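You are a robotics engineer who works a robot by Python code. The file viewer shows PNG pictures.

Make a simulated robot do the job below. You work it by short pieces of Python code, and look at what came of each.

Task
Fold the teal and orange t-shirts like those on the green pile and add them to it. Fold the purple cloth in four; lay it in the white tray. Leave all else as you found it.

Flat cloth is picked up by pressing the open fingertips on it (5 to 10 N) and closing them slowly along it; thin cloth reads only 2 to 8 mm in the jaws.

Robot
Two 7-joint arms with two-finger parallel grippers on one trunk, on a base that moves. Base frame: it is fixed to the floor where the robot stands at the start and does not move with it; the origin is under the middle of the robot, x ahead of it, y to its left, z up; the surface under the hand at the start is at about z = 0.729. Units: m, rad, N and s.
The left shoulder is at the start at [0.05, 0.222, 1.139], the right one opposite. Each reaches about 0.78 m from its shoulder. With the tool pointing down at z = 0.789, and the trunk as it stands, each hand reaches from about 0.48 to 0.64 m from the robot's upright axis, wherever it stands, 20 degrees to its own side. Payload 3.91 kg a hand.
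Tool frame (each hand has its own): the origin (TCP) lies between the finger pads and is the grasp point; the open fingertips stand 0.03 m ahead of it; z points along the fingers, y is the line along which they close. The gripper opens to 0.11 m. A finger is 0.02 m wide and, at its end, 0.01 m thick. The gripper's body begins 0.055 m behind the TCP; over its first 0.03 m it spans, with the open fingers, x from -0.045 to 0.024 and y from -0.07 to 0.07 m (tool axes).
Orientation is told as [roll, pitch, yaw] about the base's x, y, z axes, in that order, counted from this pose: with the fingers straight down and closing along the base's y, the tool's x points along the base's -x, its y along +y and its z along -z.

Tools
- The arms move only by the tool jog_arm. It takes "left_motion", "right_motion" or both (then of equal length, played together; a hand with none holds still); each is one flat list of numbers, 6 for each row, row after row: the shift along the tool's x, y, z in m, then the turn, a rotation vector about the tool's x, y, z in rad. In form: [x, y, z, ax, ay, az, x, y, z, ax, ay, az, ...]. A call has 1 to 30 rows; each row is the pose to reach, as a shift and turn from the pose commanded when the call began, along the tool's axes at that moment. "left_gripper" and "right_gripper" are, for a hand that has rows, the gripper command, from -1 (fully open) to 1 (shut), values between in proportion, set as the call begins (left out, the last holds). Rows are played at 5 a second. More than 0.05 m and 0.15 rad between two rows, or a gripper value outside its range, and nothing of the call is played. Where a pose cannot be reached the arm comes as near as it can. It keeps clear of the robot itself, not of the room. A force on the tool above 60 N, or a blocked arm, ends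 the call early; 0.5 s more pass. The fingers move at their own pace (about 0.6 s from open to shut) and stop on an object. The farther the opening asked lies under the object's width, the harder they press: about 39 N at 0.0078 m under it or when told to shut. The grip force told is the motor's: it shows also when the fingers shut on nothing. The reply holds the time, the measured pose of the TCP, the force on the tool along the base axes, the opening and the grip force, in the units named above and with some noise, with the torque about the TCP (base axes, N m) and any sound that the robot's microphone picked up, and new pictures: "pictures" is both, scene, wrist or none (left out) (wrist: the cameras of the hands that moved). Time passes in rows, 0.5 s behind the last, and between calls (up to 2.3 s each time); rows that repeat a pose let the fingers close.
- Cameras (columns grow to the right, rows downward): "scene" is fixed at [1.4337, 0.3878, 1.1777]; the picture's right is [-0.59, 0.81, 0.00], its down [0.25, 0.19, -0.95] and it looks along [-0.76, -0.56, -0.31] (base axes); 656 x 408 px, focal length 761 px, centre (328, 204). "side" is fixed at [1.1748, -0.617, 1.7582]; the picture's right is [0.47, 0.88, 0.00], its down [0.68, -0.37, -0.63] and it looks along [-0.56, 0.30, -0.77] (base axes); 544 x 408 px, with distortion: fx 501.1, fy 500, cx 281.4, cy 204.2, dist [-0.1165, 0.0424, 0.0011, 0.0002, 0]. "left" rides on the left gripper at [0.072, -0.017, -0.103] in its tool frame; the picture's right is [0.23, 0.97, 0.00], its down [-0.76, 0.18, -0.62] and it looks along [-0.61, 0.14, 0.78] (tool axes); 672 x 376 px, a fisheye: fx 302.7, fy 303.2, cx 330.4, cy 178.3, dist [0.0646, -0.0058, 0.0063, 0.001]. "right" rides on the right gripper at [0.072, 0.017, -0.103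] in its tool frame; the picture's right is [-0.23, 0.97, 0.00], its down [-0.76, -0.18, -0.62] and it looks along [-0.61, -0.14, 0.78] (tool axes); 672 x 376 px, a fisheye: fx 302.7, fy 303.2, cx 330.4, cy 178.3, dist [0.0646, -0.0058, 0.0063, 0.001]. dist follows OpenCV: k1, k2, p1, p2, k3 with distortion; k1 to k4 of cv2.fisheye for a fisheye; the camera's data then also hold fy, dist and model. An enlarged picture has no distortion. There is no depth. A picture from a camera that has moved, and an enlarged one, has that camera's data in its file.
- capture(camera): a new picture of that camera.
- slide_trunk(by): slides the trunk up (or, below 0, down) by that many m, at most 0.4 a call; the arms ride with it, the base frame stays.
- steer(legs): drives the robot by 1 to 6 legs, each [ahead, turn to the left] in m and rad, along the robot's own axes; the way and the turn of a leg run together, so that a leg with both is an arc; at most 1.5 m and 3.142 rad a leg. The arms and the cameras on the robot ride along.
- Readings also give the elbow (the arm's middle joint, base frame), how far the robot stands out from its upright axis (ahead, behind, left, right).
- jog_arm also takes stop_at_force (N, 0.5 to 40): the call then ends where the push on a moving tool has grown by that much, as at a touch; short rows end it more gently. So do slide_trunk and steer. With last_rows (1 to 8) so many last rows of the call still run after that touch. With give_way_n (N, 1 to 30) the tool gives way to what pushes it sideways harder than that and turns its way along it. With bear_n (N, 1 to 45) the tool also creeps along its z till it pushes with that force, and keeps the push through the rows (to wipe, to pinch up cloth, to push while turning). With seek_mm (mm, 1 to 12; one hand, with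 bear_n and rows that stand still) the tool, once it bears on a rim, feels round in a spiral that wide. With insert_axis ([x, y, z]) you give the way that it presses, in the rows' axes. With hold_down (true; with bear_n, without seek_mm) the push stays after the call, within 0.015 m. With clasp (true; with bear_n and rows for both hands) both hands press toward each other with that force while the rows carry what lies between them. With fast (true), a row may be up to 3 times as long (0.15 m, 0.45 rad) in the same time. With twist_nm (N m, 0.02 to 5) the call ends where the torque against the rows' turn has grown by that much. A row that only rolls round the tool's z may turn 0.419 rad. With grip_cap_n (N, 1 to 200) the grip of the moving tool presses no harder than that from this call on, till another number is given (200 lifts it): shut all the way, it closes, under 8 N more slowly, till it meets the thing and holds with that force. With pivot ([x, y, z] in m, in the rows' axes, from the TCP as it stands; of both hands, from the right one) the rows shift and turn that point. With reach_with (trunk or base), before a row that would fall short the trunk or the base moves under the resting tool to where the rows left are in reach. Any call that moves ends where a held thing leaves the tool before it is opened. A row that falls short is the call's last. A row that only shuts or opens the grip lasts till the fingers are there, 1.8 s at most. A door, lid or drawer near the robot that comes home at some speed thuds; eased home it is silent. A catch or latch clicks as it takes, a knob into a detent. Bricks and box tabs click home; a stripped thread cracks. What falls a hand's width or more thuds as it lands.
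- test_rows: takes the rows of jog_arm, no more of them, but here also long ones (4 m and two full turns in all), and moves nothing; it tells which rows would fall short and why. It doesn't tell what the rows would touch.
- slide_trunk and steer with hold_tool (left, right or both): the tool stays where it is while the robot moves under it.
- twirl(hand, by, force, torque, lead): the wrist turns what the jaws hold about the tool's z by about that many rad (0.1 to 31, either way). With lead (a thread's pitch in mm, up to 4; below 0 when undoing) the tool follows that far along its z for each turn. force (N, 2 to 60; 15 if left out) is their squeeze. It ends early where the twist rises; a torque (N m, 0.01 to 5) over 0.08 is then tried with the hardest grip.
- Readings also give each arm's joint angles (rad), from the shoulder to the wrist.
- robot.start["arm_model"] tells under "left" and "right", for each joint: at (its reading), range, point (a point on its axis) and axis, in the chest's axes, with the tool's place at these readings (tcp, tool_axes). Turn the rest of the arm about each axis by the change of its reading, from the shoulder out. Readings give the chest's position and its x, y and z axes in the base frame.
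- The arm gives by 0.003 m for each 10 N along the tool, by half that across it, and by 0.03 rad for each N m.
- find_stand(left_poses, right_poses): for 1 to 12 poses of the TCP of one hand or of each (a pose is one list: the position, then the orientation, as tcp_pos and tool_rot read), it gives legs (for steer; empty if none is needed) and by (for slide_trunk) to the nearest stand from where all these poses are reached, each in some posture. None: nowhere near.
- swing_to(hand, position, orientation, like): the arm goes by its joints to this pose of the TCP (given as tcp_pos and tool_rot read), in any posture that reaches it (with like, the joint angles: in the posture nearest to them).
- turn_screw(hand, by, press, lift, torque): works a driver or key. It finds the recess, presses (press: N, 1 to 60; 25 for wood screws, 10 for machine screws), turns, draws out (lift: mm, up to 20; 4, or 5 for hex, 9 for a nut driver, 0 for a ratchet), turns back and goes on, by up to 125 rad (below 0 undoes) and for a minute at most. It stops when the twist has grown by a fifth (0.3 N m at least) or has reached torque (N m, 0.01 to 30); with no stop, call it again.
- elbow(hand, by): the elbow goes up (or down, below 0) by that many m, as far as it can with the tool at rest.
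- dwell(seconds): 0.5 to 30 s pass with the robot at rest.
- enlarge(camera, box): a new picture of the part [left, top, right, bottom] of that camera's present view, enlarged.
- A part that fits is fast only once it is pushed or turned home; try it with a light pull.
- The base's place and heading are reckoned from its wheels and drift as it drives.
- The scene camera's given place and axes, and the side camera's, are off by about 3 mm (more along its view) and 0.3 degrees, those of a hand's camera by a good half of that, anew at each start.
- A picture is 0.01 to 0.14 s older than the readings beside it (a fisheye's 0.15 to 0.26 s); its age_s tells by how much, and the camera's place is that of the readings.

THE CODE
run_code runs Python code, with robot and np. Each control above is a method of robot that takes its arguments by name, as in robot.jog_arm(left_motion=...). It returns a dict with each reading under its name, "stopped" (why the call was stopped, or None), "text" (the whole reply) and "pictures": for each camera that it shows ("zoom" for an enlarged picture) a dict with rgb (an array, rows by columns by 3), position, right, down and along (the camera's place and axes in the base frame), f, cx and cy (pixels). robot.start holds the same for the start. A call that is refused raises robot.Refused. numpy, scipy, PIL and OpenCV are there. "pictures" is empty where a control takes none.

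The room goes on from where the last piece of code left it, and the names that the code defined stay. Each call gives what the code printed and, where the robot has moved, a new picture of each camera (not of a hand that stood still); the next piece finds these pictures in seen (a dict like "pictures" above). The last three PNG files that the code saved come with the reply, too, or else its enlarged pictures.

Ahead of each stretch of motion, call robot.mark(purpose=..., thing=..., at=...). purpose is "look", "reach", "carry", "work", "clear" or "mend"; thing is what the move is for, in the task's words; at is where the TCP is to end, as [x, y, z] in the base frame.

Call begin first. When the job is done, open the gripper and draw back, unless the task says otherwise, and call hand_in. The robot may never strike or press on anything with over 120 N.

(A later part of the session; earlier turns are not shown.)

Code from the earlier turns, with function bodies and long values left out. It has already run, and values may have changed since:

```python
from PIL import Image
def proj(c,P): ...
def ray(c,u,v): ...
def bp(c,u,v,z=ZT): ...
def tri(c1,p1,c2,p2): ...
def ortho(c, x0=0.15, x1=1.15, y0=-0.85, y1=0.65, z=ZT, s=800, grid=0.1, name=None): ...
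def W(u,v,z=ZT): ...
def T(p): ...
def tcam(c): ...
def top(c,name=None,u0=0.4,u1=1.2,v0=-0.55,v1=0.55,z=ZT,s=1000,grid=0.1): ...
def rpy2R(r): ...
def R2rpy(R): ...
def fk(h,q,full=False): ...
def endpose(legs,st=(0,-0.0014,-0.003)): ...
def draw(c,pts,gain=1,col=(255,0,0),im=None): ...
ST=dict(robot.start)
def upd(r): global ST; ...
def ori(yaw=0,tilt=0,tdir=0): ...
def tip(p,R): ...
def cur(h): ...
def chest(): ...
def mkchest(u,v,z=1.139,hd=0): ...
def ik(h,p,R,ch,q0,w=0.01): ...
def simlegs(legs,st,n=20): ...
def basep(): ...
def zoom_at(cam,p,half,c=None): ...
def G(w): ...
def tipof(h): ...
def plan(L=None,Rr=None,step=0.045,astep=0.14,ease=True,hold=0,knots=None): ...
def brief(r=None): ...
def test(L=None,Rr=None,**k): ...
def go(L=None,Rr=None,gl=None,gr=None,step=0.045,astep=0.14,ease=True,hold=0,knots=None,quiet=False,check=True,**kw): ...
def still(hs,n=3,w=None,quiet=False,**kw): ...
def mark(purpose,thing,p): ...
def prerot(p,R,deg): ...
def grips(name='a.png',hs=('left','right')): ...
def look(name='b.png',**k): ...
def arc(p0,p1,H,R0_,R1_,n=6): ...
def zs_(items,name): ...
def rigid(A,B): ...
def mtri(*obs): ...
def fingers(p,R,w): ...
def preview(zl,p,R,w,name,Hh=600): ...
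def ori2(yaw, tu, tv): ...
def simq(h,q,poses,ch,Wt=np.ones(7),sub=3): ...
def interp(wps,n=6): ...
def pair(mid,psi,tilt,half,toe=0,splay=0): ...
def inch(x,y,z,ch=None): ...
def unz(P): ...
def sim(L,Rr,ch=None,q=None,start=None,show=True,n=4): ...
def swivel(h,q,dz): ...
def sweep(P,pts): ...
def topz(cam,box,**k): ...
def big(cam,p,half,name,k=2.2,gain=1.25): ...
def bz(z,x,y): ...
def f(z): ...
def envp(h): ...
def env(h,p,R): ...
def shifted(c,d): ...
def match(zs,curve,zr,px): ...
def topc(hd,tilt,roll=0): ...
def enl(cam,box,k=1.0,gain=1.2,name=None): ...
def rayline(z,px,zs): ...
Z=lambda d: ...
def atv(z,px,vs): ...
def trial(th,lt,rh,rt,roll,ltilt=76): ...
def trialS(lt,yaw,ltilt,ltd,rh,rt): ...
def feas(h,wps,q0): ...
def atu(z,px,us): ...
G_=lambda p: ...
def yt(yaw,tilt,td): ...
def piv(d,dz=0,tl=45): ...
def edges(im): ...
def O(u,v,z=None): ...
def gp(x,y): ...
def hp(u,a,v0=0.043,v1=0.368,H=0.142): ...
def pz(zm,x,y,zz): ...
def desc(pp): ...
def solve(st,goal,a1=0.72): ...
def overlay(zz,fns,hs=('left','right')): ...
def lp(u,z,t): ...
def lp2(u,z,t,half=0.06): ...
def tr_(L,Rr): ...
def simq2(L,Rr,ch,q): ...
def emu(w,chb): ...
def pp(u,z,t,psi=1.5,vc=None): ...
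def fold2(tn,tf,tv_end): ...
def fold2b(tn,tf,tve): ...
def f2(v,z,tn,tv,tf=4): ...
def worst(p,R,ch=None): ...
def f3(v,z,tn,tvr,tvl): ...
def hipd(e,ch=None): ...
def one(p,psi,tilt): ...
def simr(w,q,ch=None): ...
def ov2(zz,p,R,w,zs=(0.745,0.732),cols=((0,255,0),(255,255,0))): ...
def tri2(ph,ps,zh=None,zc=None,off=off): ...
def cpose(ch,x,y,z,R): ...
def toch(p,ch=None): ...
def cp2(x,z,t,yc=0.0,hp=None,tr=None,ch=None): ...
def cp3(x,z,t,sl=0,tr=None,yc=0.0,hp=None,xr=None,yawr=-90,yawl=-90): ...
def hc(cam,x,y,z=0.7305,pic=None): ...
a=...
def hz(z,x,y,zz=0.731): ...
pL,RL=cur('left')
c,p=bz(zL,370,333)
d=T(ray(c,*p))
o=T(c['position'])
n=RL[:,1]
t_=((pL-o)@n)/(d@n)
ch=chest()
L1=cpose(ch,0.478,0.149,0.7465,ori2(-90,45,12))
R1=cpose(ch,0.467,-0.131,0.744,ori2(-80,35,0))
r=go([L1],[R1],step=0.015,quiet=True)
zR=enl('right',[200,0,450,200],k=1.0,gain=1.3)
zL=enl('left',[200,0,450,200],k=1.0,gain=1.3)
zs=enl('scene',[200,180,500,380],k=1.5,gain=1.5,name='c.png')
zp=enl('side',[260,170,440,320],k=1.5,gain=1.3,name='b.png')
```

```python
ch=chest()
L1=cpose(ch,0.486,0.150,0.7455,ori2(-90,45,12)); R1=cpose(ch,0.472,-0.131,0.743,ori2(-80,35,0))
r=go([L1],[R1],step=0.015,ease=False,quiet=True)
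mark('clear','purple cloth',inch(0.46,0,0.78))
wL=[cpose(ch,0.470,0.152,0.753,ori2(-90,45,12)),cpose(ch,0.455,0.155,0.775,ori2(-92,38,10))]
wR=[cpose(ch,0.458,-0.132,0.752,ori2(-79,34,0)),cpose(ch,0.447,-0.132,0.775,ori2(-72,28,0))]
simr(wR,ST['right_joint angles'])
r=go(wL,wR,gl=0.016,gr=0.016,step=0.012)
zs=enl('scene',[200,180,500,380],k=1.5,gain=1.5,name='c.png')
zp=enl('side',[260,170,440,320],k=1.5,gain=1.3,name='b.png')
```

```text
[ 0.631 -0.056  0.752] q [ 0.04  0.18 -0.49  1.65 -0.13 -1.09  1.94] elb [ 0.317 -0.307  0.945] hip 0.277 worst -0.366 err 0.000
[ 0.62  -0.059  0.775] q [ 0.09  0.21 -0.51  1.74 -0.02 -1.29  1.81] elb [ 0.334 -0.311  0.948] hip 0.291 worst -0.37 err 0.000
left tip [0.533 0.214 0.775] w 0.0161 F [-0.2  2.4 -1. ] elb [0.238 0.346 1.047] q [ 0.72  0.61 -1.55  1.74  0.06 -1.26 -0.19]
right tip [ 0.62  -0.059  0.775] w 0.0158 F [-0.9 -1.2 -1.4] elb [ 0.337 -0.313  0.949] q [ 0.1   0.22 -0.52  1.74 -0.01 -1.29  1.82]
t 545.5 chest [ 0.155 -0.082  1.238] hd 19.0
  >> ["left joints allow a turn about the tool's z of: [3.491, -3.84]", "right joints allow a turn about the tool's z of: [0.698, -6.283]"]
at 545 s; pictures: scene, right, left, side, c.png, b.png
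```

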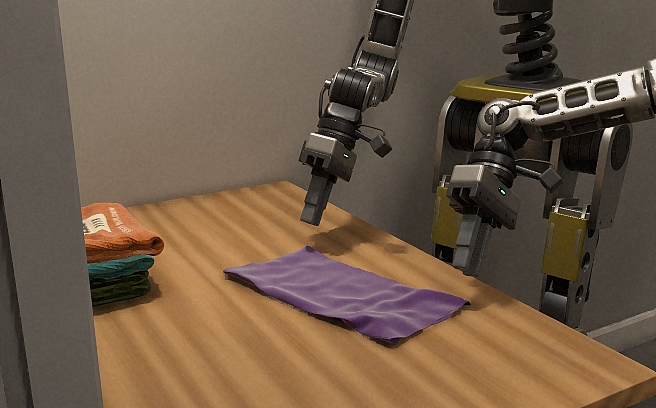

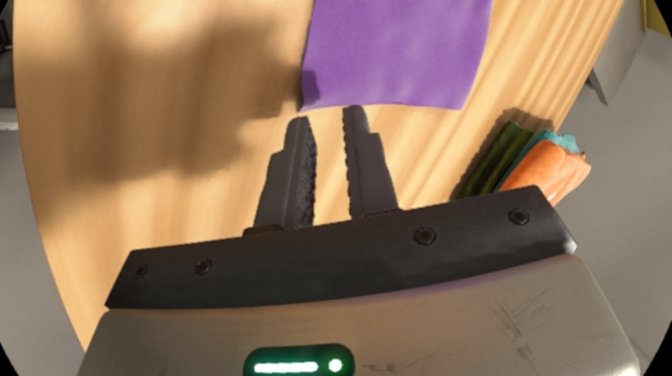

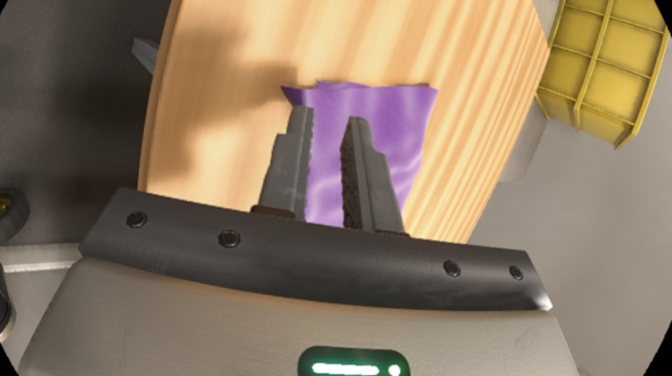

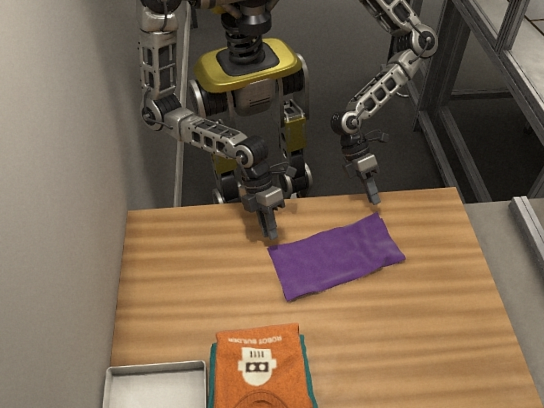

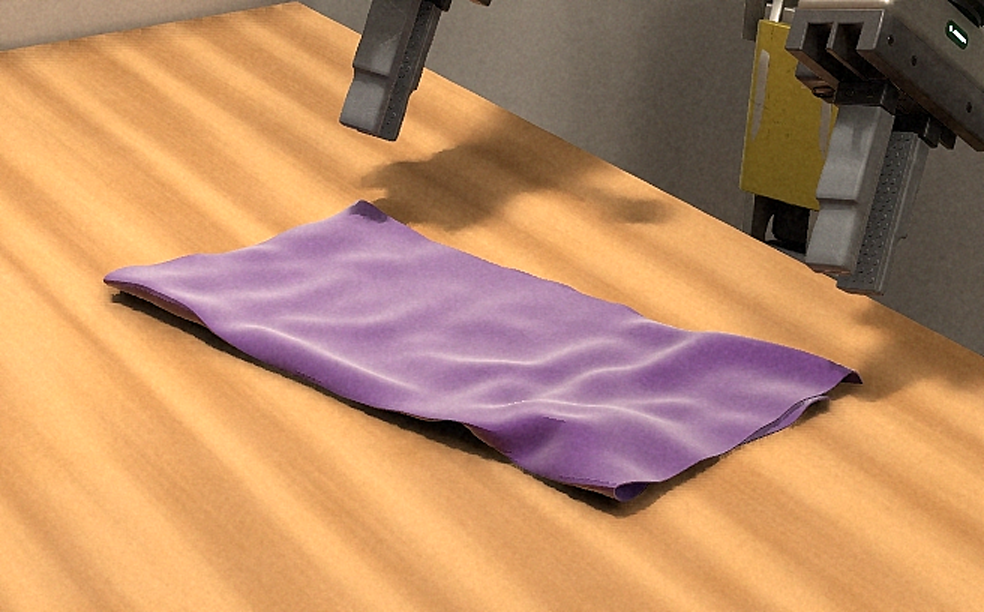

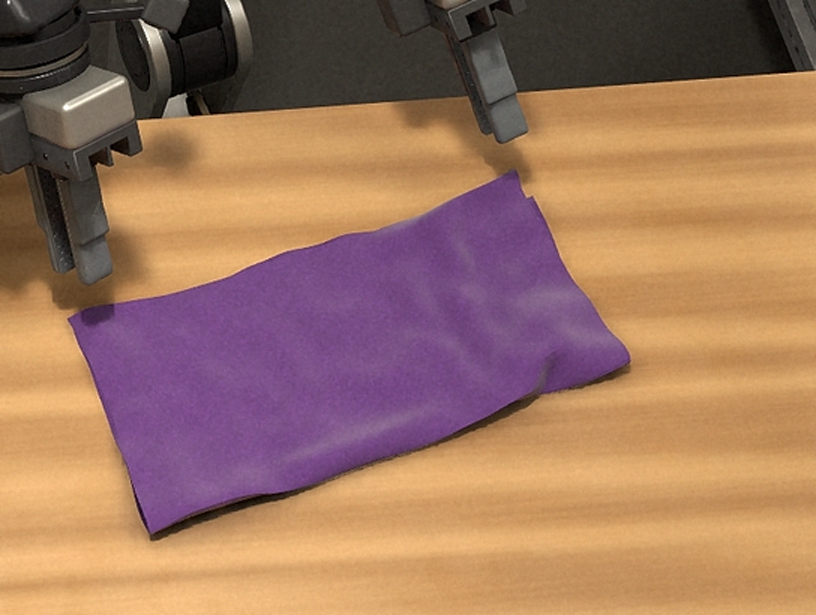

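```python
print('R near',hc('right',300,110),'R fold',hc('right',460,110,0.735),'mid',hc('right',380,103),'L top',hc('left',282,86),'L bot',hc('left',318,82),'L fold',hc('left',438,90,0.735))
for nm,q_ in [('RN',(68,319)),('RF',(152,535)),('LF',(630,361)),('LNtop',(515,171)),('LNbot',(532,197)),('midN',(300,249)),('midF',(400,455))]: print(nm,toch(pz(zp,*q_,0.733)))
chF=mkchest(*(chest()[0][:2]+0.135*chest()[1][:2,0]),1.178,19.0); print(chF[0])
ch=chest()
def f4(ch,y,z,tn,tvr,tvl,xl=0.455,xr=0.342,tl=4): return cpose(ch,xl,y,z,ori2(-180,tl,tvl)),cpose(ch,xr,y,z+0.001,ori2(0,tn,tvr))
print('approach')
wR=[cpose(ch,0.40,-0.125,0.83,ori2(-40,18,0)),f4(ch,-0.115,0.86,8,0,0)[1]]
wL=[cpose(ch,0.47,0.07,0.84,ori2(-130,20,0)),f4(ch,-0.10,0.86,8,0,0,xl=0.46)[0]]
qr=simr(wR,ST['right_joint angles']); ql=sim(wL,None)['left']
print('fold')
FP=[(-0.122,0.731,4,0,0),(-0.11,0.78,8,0,0),(-0.07,0.835,14,0,0),(0.0,0.855,16,0,0),(0.07,0.82,14,-5,-8),(0.11,0.77,10,-10,-15),(0.125,0.743,8,-13,-20)]
simr([f4(chF,*a)[1] for a in FP],qr,chF); sim([f4(chF,*a)[0] for a in FP],None,ch=chF,q={'left':ql});
```

```text
R near [ 0.451 -0.142  0.73 ] R fold [ 0.61  -0.161  0.735] mid [ 0.516 -0.146  0.73 ] L top [0.453 0.167 0.73 ] L bot [0.48  0.167 0.73 ] L fold [0.624 0.153 0.735]
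RN [ 0.445 -0.157  0.733]
RF [ 0.6   -0.173  0.733]
LF [0.615 0.138 0.733]
LNtop [0.461 0.153 0.733]
LNbot [0.484 0.151 0.733]
midN [ 0.458 -0.003  0.733]
midF [ 0.614 -0.02   0.733]
[ 0.282 -0.038  1.178]
approach
[ 0.573 -0.068  0.83 ] q [ 0.22  0.35 -0.66  1.96  0.22 -1.66  1.42] elb [ 0.377 -0.337  0.965] hip 0.338 worst -0.379 err 0.000
[ 0.515 -0.078  0.861] q [ 0.35  0.45 -0.81  2.11  0.49 -1.88  0.97] elb [ 0.414 -0.352  0.985] hip 0.374 worst -0.377 err 0.000
left elbow v 0.170..0.347 zmin 1.060 err 0.0000 0.000 end q [ 1.2  -0.16 -1.59  1.    1.17 -1.38 -1.95] elb [0.406 0.17  1.132]
fold
[ 0.645 -0.042  0.732] q [ 0.29  0.46 -0.84  1.91  0.48 -1.7   0.9 ] elb [ 0.527 -0.314  0.92 ] hip 0.369 worst -0.333 err 0.000
[ 0.641 -0.03   0.781] q [ 0.33  0.45 -0.84  2.06  0.45 -1.82  0.96] elb [ 0.534 -0.307  0.922] hip 0.369 worst -0.329 err 0.000
[0.628 0.007 0.836] q [ 0.41  0.32 -0.9   2.16  0.36 -1.98  1.05] elb [ 0.547 -0.266  0.92 ] hip 0.350 worst -0.289 err 0.000
[0.605 0.074 0.856] q [ 0.64  0.18 -1.14  2.05  0.45 -2.    1.31] elb [ 0.587 -0.205  0.946] hip 0.348 worst -0.212 err 0.000
[0.583 0.14  0.821] q [ 0.67 -0.07 -1.25  1.7   0.39 -1.96  1.33] elb [ 0.568 -0.133  0.951] hip 0.302 worst -0.134 err 0.000
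[0.57  0.178 0.771] q [ 0.68 -0.25 -1.3   1.31  0.38 -1.84  1.3 ] elb [ 0.544 -0.086  0.96 ] hip 0.266 worst -0.086 err 0.000
[0.565 0.192 0.744] q [ 0.68 -0.35 -1.32  1.07  0.38 -1.76  1.27] elb [ 0.528 -0.06   0.969] hip 0.247 worst -0.061 err 0.000
left elbow v 0.157..0.419 zmin 1.044 err 0.0000 0.000 end q [ 0.97  0.69 -1.47  1.52  1.32 -0.96 -2.35] elb [0.39  0.419 1.044]
at 545 s; pictures: none, as the robot has not moved
```

```python
mark('reach','purple cloth',inch(0.40,-0.135,0.731,chF))
r=upd(robot.steer(legs=[[0.135,0.0]])); brief(r); print(r['stopped'])
ch=chest()
def f5(yl,yr,z,tn,tvr,tvl,xl=0.452,xr=0.341,tl=4,yaw=-4,ch=None,zr=None):
    ch=ch or chest(); Q=Z(yaw)
    return cpose(ch,xl,yl,z,Q@ori2(-180,tl,tvl)),cpose(ch,xr,yr,(z if zr is None else zr),Q@ori2(0,tn,tvr))
e=f5(-0.143,-0.129,0.835,6,1.7,1.7)
wR=[cpose(ch,0.385,-0.13,0.815,ori2(-38,16,0)),e[1]]
wL=[cpose(ch,0.465,0.03,0.825,ori2(-140,18,3)),e[0]]
qr=simr(wR,ST['right_joint angles']); ql=sim(wL,None)['left']
test(wL,wR)
```

```text
left tip [0.634 0.25  0.775] w 0.0161 F [1.3 2.1 2.3] elb [0.339 0.38  1.047] q [ 0.72  0.61 -1.55  1.74  0.06 -1.26 -0.19]
right tip [ 0.723 -0.023  0.775] w 0.0158 F [-0.6 -1.1 -1.1] elb [ 0.439 -0.277  0.949] q [ 0.1   0.22 -0.52  1.74 -0.01 -1.29  1.82]
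t 551.1 chest [ 0.257 -0.047  1.238] hd 19.3
  >> ["stopped in leg 1: the robot was blocked (the scanner: something stands in the base's way); the commanded pose is now the measured one"]
stopped in leg 1: the robot was blocked (the scanner: something stands in the base's way); the commanded pose is now the measured one
[ 0.663 -0.042  0.815] q [ 0.18  0.38 -0.66  1.96  0.23 -1.65  1.4 ] elb [ 0.473 -0.311  0.965] hip 0.341 worst -0.349 err 0.000
[ 0.621 -0.056  0.835] q [ 0.29  0.49 -0.77  2.06  0.51 -1.79  0.98] elb [ 0.505 -0.331  0.984] hip 0.378 worst -0.357 err 0.000
left elbow v 0.137..0.375 zmin 1.058 err 0.0000 0.000 end q [ 1.14 -0.38 -1.6   0.67  1.13 -1.34 -2.09] elb [0.503 0.137 1.125]
{'left': 13, 'right': 13} every row is in reach
at 551 s; pictures: scene, right, left, side
```

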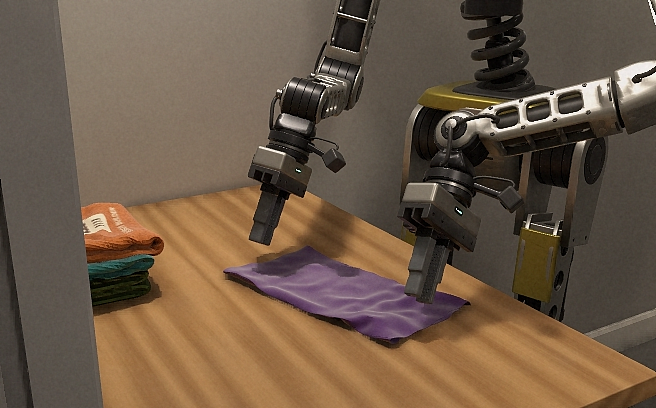

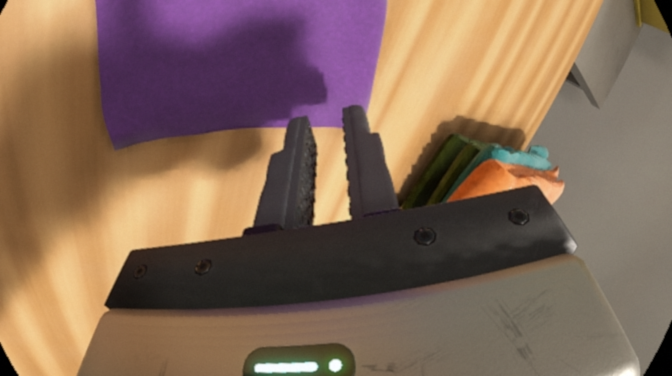

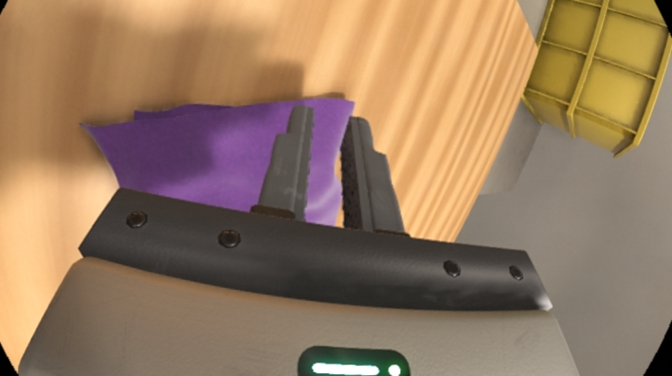

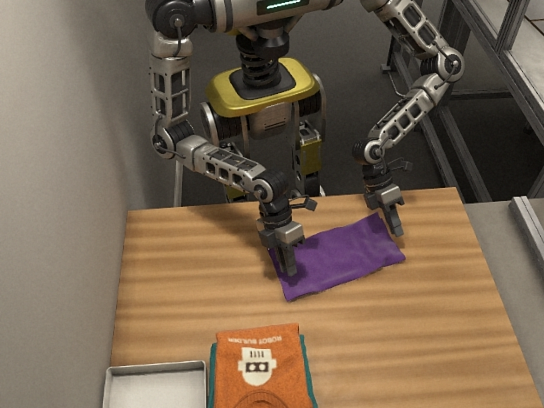

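```python
print('R near',hc('right',115,150,0.732),'R fold',hc('right',366,127,0.735),'mid',hc('right',240,129),'L top',hc('left',80,124),'L bot',hc('left',134,110),'L fold',hc('left',354,101,0.735))
c0=chest()[0]
for zt in (1.18,1.14,1.10,1.06):
    chx=mkchest(c0[0],c0[1],zt,19.3)
    for xl,yl,tl in ((0.479,-0.143,4),(0.47,-0.14,8),(0.445,-0.135,4)):
        e=f5(yl,-0.129,0.731,6,1.7,1.7,xl=xl,tl=tl,ch=chx)
        w=[cpose(chx,0.46,0.05,zt-0.41,ori2(-140,18,3)),e[0]]
        q=ST['left_joint angles']; P,Rt=fk('left',q); R=chx[1]@Rt; s=(chx[0]+chx[1]@P+0.03*R[:,2],R)
        o=simq('left',q,interp([s]+w,8),chx)[-1]
        print(zt,xl,yl,tl,o[0].round(2),'err %.4f %.3f'%(o[2],o[3]),'hip %.3f'%hipd(o[1],chx),'ez %.2f'%o[1][2])
```

```text
R near [ 0.339 -0.143  0.732] R fold [ 0.502 -0.162  0.735] mid [ 0.412 -0.148  0.73 ] L top [0.343 0.167 0.73 ] L bot [0.37  0.167 0.73 ] L fold [0.511 0.152 0.735]
1.18 0.479 -0.143 4 [ 1.1  -0.39 -1.76  0.38  1.28 -1.23 -2.16] err 0.0724 0.184 hip 0.300 ez 1.06
1.18 0.47 -0.14 8 [ 0.97 -0.4  -1.37  0.49  0.76 -1.28 -2.17] err 0.0359 0.091 hip 0.286 ez 1.03
1.18 0.445 -0.135 4 [ 0.99 -0.39 -1.48  0.59  0.93 -1.3  -2.15] err 0.0048 0.012 hip 0.290 ez 1.04
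1.14 0.479 -0.143 4 [ 1.09 -0.39 -1.37  0.47  0.92 -1.37 -2.19] err 0.0476 0.133 hip 0.302 ez 1.02
1.14 0.47 -0.14 8 [ 1.14 -0.38 -1.62  0.65  1.09 -1.28 -2.09] err 0.0000 0.000 hip 0.308 ez 1.03
1.14 0.445 -0.135 4 [ 1.13 -0.33 -1.62  0.77  1.13 -1.34 -2.04] err 0.0000 0.000 hip 0.317 ez 1.02
1.1 0.479 -0.143 4 [ 1.31 -0.4  -1.82  0.59  1.47 -1.3  -2.13] err 0.0168 0.046 hip 0.320 ez 1.03
1.1 0.47 -0.14 8 [ 1.21 -0.33 -1.59  0.79  1.12 -1.37 -2.03] err 0.0000 0.000 hip 0.325 ez 1.00
1.1 0.445 -0.135 4 [ 1.2  -0.29 -1.58  0.89  1.16 -1.42 -1.99] err 0.0000 0.000 hip 0.332 ez 1.00
1.06 0.479 -0.143 4 [ 1.29 -0.38 -1.52  0.68  1.21 -1.45 -2.14] err 0.0001 0.000 hip 0.322 ez 0.99
1.06 0.47 -0.14 8 [ 1.28 -0.3  -1.55  0.89  1.15 -1.45 -2.  ] err 0.0000 0.000 hip 0.337 ez 0.98
1.06 0.445 -0.135 4 [ 1.27 -0.26 -1.54  0.98  1.19 -1.5  -1.96] err 0.0000 0.000 hip 0.343 ez 0.98
at 551 s; pictures: none, as the robot has not moved
```

```python
for zt in (1.13,1.10):
    print('=== trunk',zt)
    chx=mkchest(c0[0],c0[1],zt,19.3)
    e=f5(-0.141,-0.129,0.731,6,1.7,1.7,xl=0.474,xr=0.364,tl=6,ch=chx)
    FP=[(-0.141,-0.129,0.731,6,1.7,1.7,6,0),(-0.115,-0.10,0.78,14,0,0,8,0),(-0.07,-0.06,0.83,24,0,0,14,0.003),(0.0,0.005,0.85,28,0,0,16,0.006),(0.07,0.075,0.82,26,-5,-8,12,0.009),(0.105,0.115,0.77,20,-10,-15,8,0.012),(0.118,0.13,0.743,16,-13,-20,6,0.012)]
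    ee=[f5(yl,yr,z,tn,tvr,tvl,xl=0.474+dx,xr=0.364+dx,tl=tl,ch=chx) for yl,yr,z,tn,tvr,tvl,tl,dx in FP]
    simr([cpose(chx,0.40,-0.13,zt-0.40,ori2(-38,16,0))]+[x[1] for x in ee],ST['right_joint angles'],chx)
    q={'left':ST['left_joint angles']}
    q=sim([cpose(chx,0.46,0.05,zt-0.39,ori2(-140,18,3)),ee[0][0]],None,ch=chx,q=q)
    for x in ee[1:]: q=sim([x[0]],None,ch=chx,q=q)
```

```text
=== trunk 1.13
[ 0.677 -0.037  0.73 ] q [ 0.25  0.36 -0.64  1.97  0.27 -1.71  1.39] elb [ 0.488 -0.301  0.86 ] hip 0.344 worst -0.345 err 0.000
[ 0.643 -0.048  0.731] q [ 0.34  0.46 -0.75  1.99  0.53 -1.79  0.94] elb [ 0.517 -0.32   0.878] hip 0.377 worst -0.348 err 0.000
[ 0.634 -0.021  0.78 ] q [ 0.41  0.39 -0.83  2.12  0.4  -1.93  1.04] elb [ 0.527 -0.293  0.877] hip 0.366 worst -0.321 err 0.000
[0.623 0.018 0.83 ] q [ 0.65  0.36 -1.09  2.21  0.39 -1.99  1.31] elb [ 0.575 -0.264  0.908] hip 0.385 worst -0.274 err 0.000
[0.605 0.08  0.85 ] q [ 0.87  0.18 -1.3   2.08  0.45 -2.    1.53] elb [ 0.606 -0.198  0.943] hip 0.381 worst -0.199 err 0.000
[0.584 0.147 0.82 ] q [ 0.89 -0.07 -1.39  1.73  0.43 -1.97  1.52] elb [ 0.582 -0.125  0.946] hip 0.334 worst -0.125 err 0.000
[0.574 0.186 0.77 ] q [ 0.86 -0.25 -1.42  1.35  0.46 -1.86  1.46] elb [ 0.552 -0.08   0.948] hip 0.297 worst -0.082 err 0.000
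[0.569 0.2   0.743] q [ 0.85 -0.35 -1.42  1.12  0.48 -1.79  1.4 ] elb [ 0.533 -0.056  0.953] hip 0.276 worst -0.058 err 0.000
left elbow v 0.133..0.380 zmin 0.953 err 0.0107 0.030 end q [ 1.1  -0.4  -1.42  0.59  0.94 -1.36 -2.16] elb [0.5   0.133 1.01 ]
left elbow v 0.152..0.193 zmin 1.009 err 0.0000 0.000 end q [ 1.14 -0.2  -1.39  1.    0.95 -1.49 -2.04] elb [0.505 0.193 1.013]
left elbow v 0.210..0.255 zmin 1.014 err 0.0000 0.000 end q [ 1.19  0.01 -1.37  1.36  0.93 -1.59 -1.93] elb [0.499 0.255 1.023]
left elbow v 0.272..0.320 zmin 1.023 err 0.0000 0.000 end q [ 1.19  0.24 -1.34  1.61  0.95 -1.62 -1.94] elb [0.473 0.32  1.027]
left elbow v 0.337..0.380 zmin 1.010 err 0.0000 0.000 end q [ 1.09  0.51 -1.26  1.69  1.05 -1.45 -2.1 ] elb [0.416 0.38  1.01 ]
left elbow v 0.385..0.396 zmin 0.992 err 0.0000 0.000 end q [ 0.97  0.61 -1.22  1.58  1.17 -1.28 -2.31] elb [0.383 0.396 0.992]
left elbow v 0.397..0.398 zmin 0.982 err 0.0000 0.000 end q [ 0.91  0.63 -1.19  1.49  1.26 -1.19 -2.46] elb [0.369 0.398 0.982]
=== trunk 1.1
[ 0.677 -0.037  0.7  ] q [ 0.25  0.36 -0.64  1.97  0.27 -1.71  1.39] elb [ 0.488 -0.301  0.83 ] hip 0.344 worst -0.345 err 0.000
[ 0.643 -0.048  0.731] q [ 0.38  0.46 -0.72  2.05  0.57 -1.89  0.96] elb [ 0.526 -0.314  0.852] hip 0.379 worst -0.349 err 0.000
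[ 0.634 -0.021  0.78 ] q [ 0.52  0.42 -0.87  2.17  0.52 -1.99  1.14] elb [ 0.554 -0.292  0.865] hip 0.385 worst -0.318 err 0.000
[0.623 0.018 0.83 ] q [ 0.85  0.39 -1.18  2.24  0.59 -2.    1.47] elb [ 0.614 -0.26   0.919] hip 0.416 worst -0.267 err 0.000
[0.605 0.08  0.85 ] q [ 1.06  0.19 -1.36  2.11  0.66 -1.99  1.67] elb [ 0.636 -0.19   0.96 ] hip 0.405 worst -0.191 err 0.000
[0.584 0.147 0.82 ] q [ 1.07 -0.07 -1.45  1.77  0.64 -1.97  1.65] elb [ 0.61  -0.116  0.959] hip 0.359 worst -0.117 err 0.000
[0.574 0.186 0.77 ] q [ 1.03 -0.24 -1.49  1.41  0.67 -1.87  1.57] elb [ 0.578 -0.074  0.954] hip 0.322 worst -0.077 err 0.000
[0.569 0.2   0.743] q [ 1.   -0.34 -1.51  1.19  0.69 -1.81  1.5 ] elb [ 0.557 -0.052  0.953] hip 0.300 worst -0.056 err 0.000
left elbow v 0.144..0.380 zmin 0.923 err 0.0000 0.000 end q [ 1.21 -0.37 -1.57  0.69  1.15 -1.37 -2.1 ] elb [0.511 0.144 1.005]
left elbow v 0.162..0.204 zmin 1.008 err 0.0000 0.000 end q [ 1.29 -0.17 -1.53  1.05  1.16 -1.46 -1.97] elb [0.517 0.204 1.021]
left elbow v 0.221..0.265 zmin 1.025 err 0.0000 0.000 end q [ 1.37  0.03 -1.51  1.39  1.13 -1.52 -1.86] elb [0.51  0.265 1.042]
left elbow v 0.282..0.330 zmin 1.044 err 0.0000 0.000 end q [ 1.39  0.26 -1.48  1.63  1.14 -1.54 -1.86] elb [0.483 0.33  1.05 ]
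left elbow v 0.348..0.393 zmin 1.030 err 0.0000 0.000 end q [ 1.29  0.54 -1.43  1.72  1.21 -1.38 -2.03] elb [0.427 0.393 1.03 ]
left elbow v 0.399..0.412 zmin 1.006 err 0.0000 0.000 end q [ 1.17  0.65 -1.41  1.63  1.31 -1.21 -2.24] elb [0.393 0.412 1.006]
left elbow v 0.413..0.416 zmin 0.993 err 0.0000 0.000 end q [ 1.1   0.69 -1.39  1.55  1.4  -1.12 -2.39] elb [0.378 0.416 0.993]
at 551 s; pictures: none, as the robot has not moved
```

```python
ch=chest()
e=f5(-0.139,-0.129,0.905,12,1.7,1.7,xl=0.474,xr=0.364,tl=7)
wR=[cpose(ch,0.40,-0.13,0.85,ori2(-38,20,0)),e[1]]
wL=[cpose(ch,0.47,0.03,0.87,ori2(-140,18,3)),e[0]]
qr=simr(wR,ST['right_joint angles']); ql=sim(wL,None)['left']
mark('reach','purple cloth',inch(0.42,-0.135,0.731))
r=go(wL,wR,gl=0.05,gr=0.05,quiet=True)
r=upd(robot.slide_trunk(by=-0.138)); brief(r)
zR=enl('right',[200,10,470,210],k=1.1,gain=1.3); zL=enl('left',[200,10,470,210],k=1.1,gain=1.3)
e=f5(-0.141,-0.129,0.731,6,1.7,1.7,xl=0.474,xr=0.364,tl=6)
Image.fromarray(np.hstack([ov2(zL,e[0][0],e[0][1],0.05,zs=(0.731,)),ov2(zR,e[1][0],e[1][1],0.05,zs=(0.731,))])).save('a.png')
```

```text
[ 0.677 -0.037  0.85 ] q [ 0.22  0.38 -0.65  2.03  0.22 -1.69  1.4 ] elb [ 0.484 -0.308  0.968] hip 0.346 worst -0.351 err 0.000
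[ 0.643 -0.048  0.905] q [ 0.4   0.47 -0.72  2.18  0.52 -1.95  1.  ] elb [ 0.53  -0.316  0.994] hip 0.384 worst -0.354 err 0.000
left elbow v 0.162..0.378 zmin 1.062 err 0.0000 0.000 end q [ 1.27 -0.32 -1.54  0.83  1.15 -1.44 -2.04] elb [0.517 0.162 1.157]
left tip [ 0.75  -0.021  0.768] w 0.0499 F [-1.   1.8  0.3] elb [0.517 0.162 1.02 ] q [ 1.27 -0.31 -1.54  0.84  1.15 -1.44 -2.04]
right tip [ 0.642 -0.047  0.768] w 0.0496 F [-0.7 -1.  -1. ] elb [ 0.54  -0.322  0.864] q [ 0.44  0.5  -0.77  2.18  0.56 -1.92  1.05]
t 557.0 chest [ 0.257 -0.047  1.1  ] hd 19.3
at 557 s; pictures: scene, right, left, side, a.png
```

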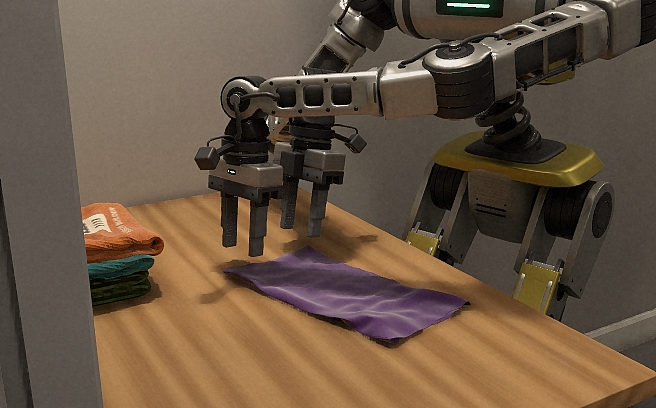

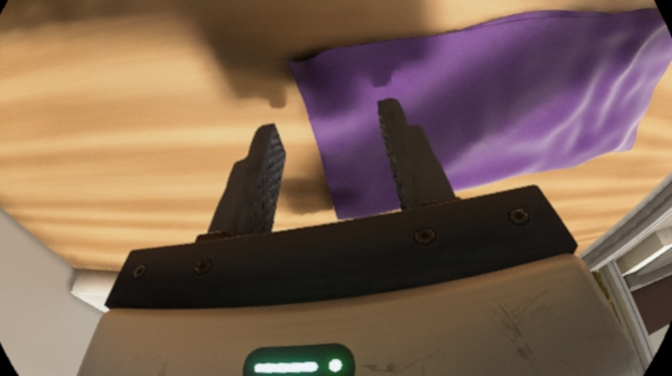

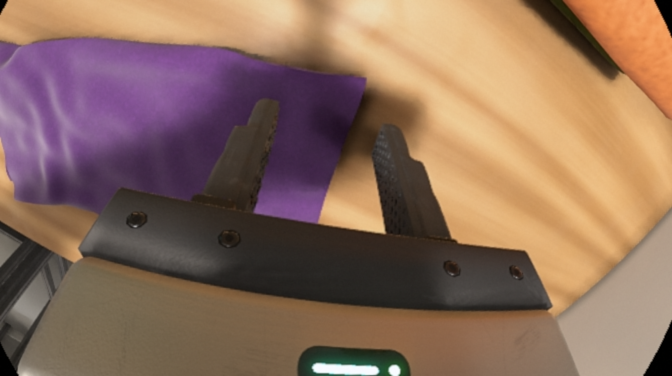

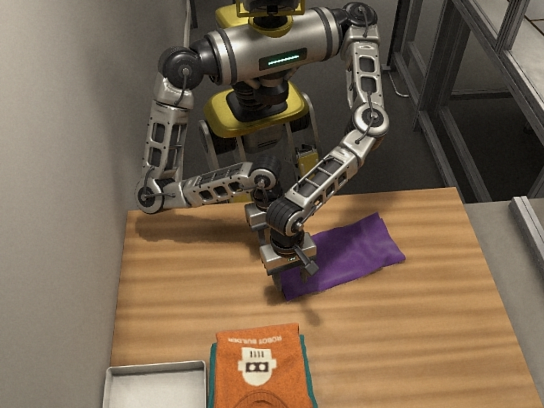

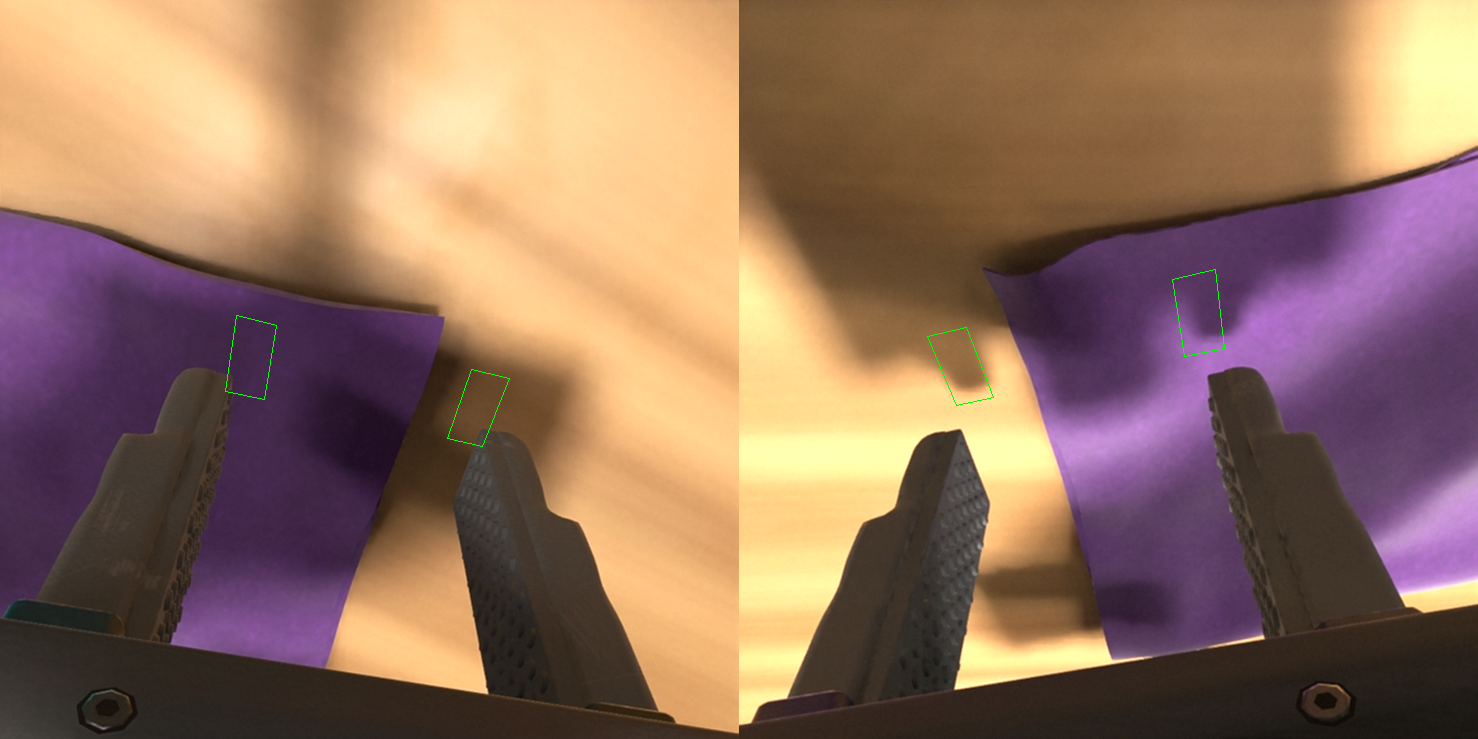

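```python
e=f5(-0.142,-0.128,0.7355,4,1.7,1.7,xl=0.476,xr=0.366,tl=4.5)
simr([e[1]],ST['right_joint angles']); sim([e[0]],None); test([e[0]],[e[1]],step=0.02)
r=go([e[0]],[e[1]],step=0.02,quiet=True)
r=still(['left','right'],n=4,bear_n=7)
def both_zoom(name='a.png',box=[230,30,440,200],k=1.0,gain=1.5):
    global zL,zR
    zR=enl('right',box,k=k,gain=gain); zL=enl('left',box,k=k,gain=gain)
    Image.fromarray(np.hstack([zL['im'],zR['im']])).save(name)
both_zoom()
zs=enl('scene',[205,225,335,300],k=1.5,gain=1.8,name='c.png')
```

```text
[ 0.645 -0.046  0.736] q [ 0.44  0.47 -0.75  2.02  0.65 -1.89  0.99] elb [ 0.539 -0.314  0.861] hip 0.389 worst -0.345 err 0.000
left elbow v 0.136..0.157 zmin 1.009 err 0.0000 0.000 end q [ 1.22 -0.4  -1.55  0.62  1.16 -1.38 -2.15] elb [0.511 0.136 1.009]
{'left': 3, 'right': 3} every row is in reach
left tip [ 0.753 -0.023  0.731] w 0.0499 F [-3.2  1.4  7.2] elb [0.51  0.134 1.006] q [ 1.21 -0.4  -1.55  0.61  1.16 -1.37 -2.15]
right tip [ 0.645 -0.046  0.731] w 0.0496 F [-0.2 -1.4  6.8] elb [ 0.557 -0.325  0.877] q [ 0.52  0.54 -0.86  2.    0.73 -1.82  1.07]
t 559.1 chest [ 0.256 -0.047  1.1  ] hd 19.3
  >> ["left joints allow a turn about the tool's z of: [0.873, -3.491]", "right joints allow a turn about the tool's z of: [2.269, -2.967]"]
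at 559 s; pictures: scene, right, left, side, a.png, c.png
```

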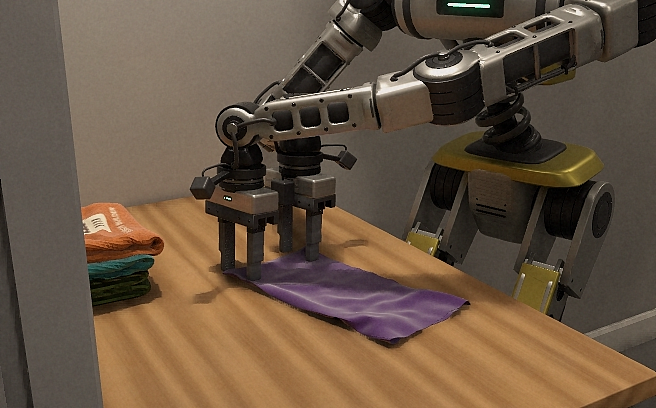

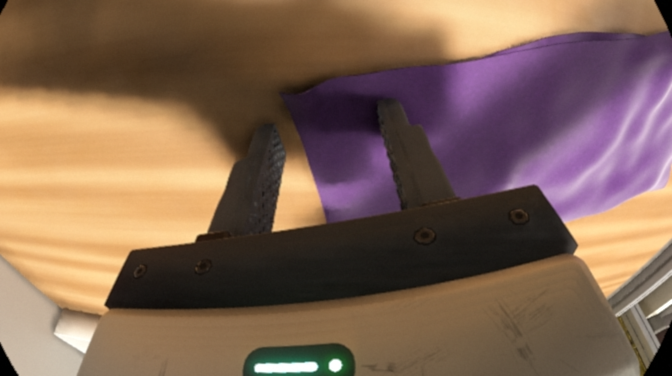

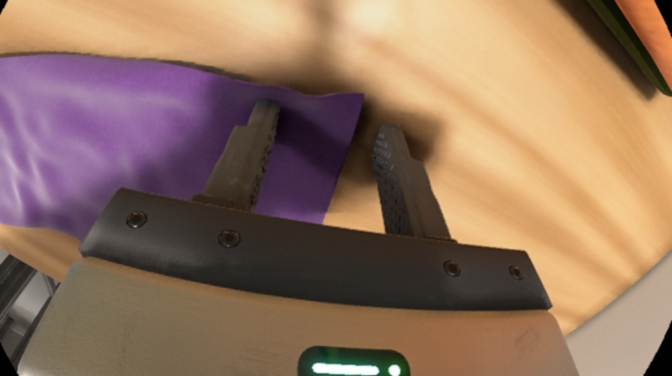

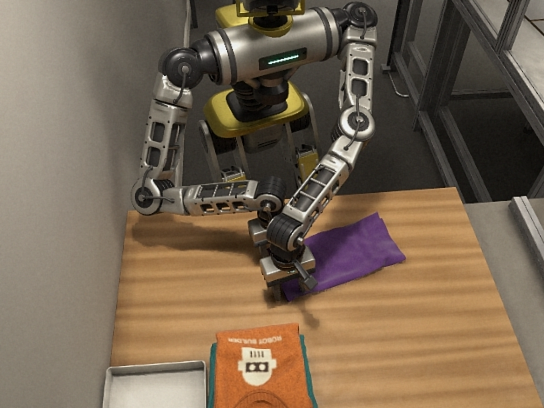

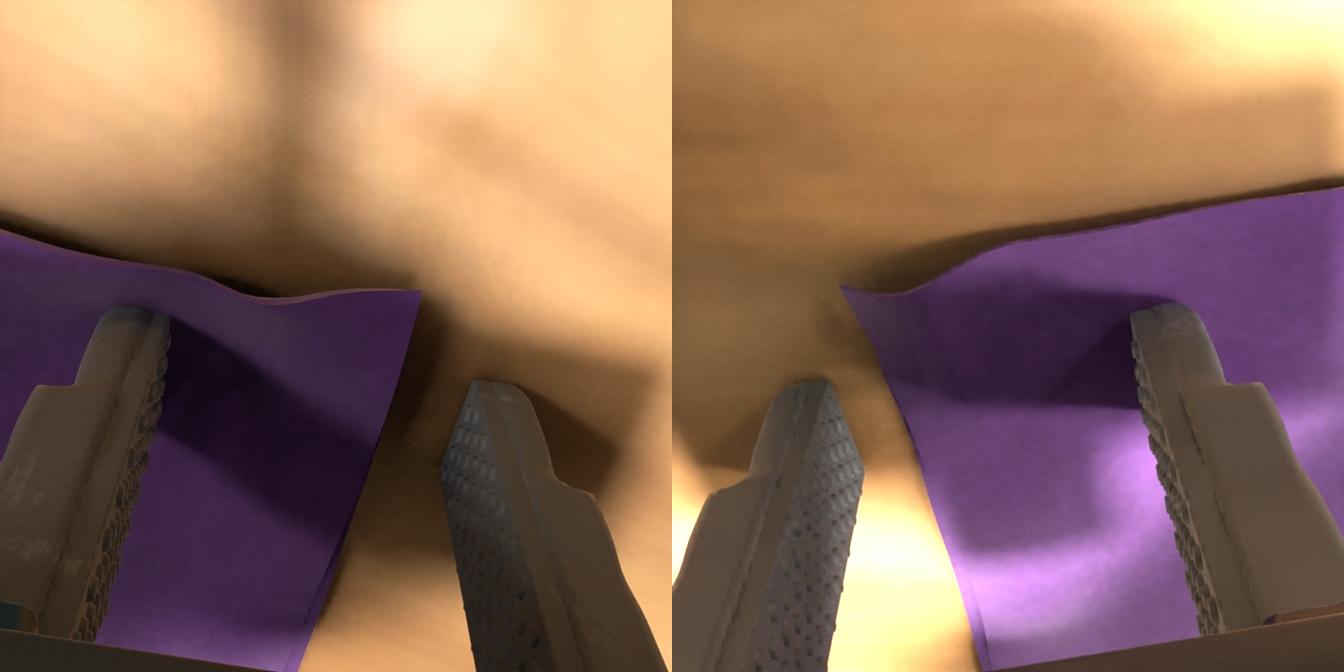

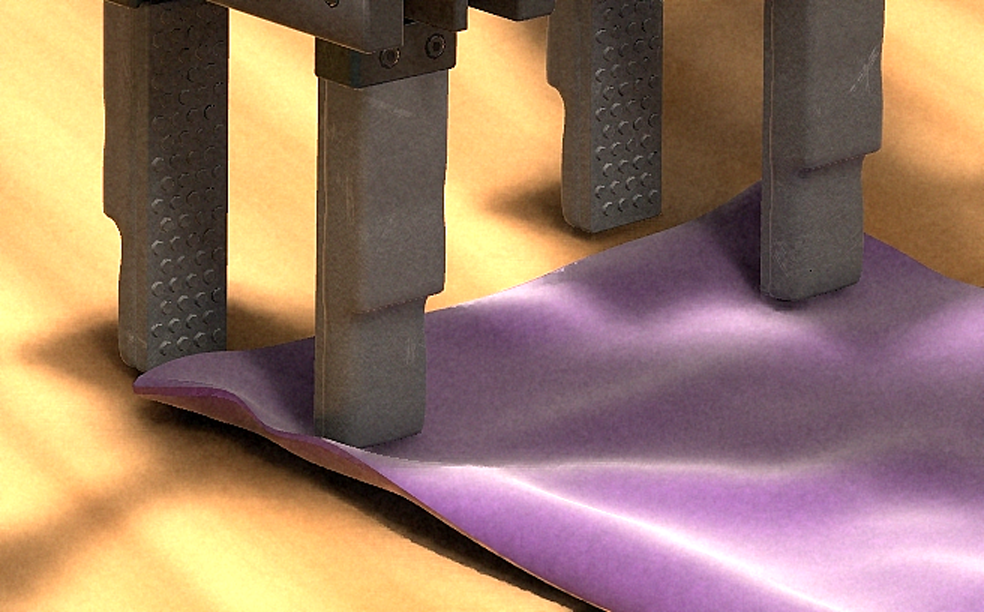

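```python
def pinch_step(dy,tv,w,hold=1,**k):
    ch=chest(); d=ch[1]@Z(-4)@np.array([0,dy,0]); e=f5(0,0,0,4,tv,tv,tl=4.5)
    return go([(tipof('left')+d,e[0][1])],[(tipof('right')+d,e[1][1])],gl=w,gr=w,step=0.0045,ease=False,hold=hold,bear_n=7,**k)
r=pinch_step(0.012,2.6,0.018)
both_zoom()
zs=enl('scene',[205,225,335,300],k=1.5,gain=1.8,name='c.png')
```

```text
left tip [ 0.75  -0.013  0.731] w 0.0167 F [-1.  -0.1  6.9] elb [0.511 0.144 1.005] q [ 1.21 -0.37 -1.55  0.66  1.16 -1.39 -2.15]
right tip [ 0.642 -0.034  0.731] w 0.0167 F [-0.  -3.   5.7] elb [ 0.557 -0.318  0.874] q [ 0.52  0.51 -0.86  2.    0.72 -1.81  1.07]
t 560.2 chest [ 0.256 -0.047  1.1  ] hd 19.3
  >> ["left joints allow a turn about the tool's z of: [0.873, -3.84]", "right joints allow a turn about the tool's z of: [2.269, -2.967]"]
at 560 s; pictures: scene, right, left, side, a.png, c.png
```

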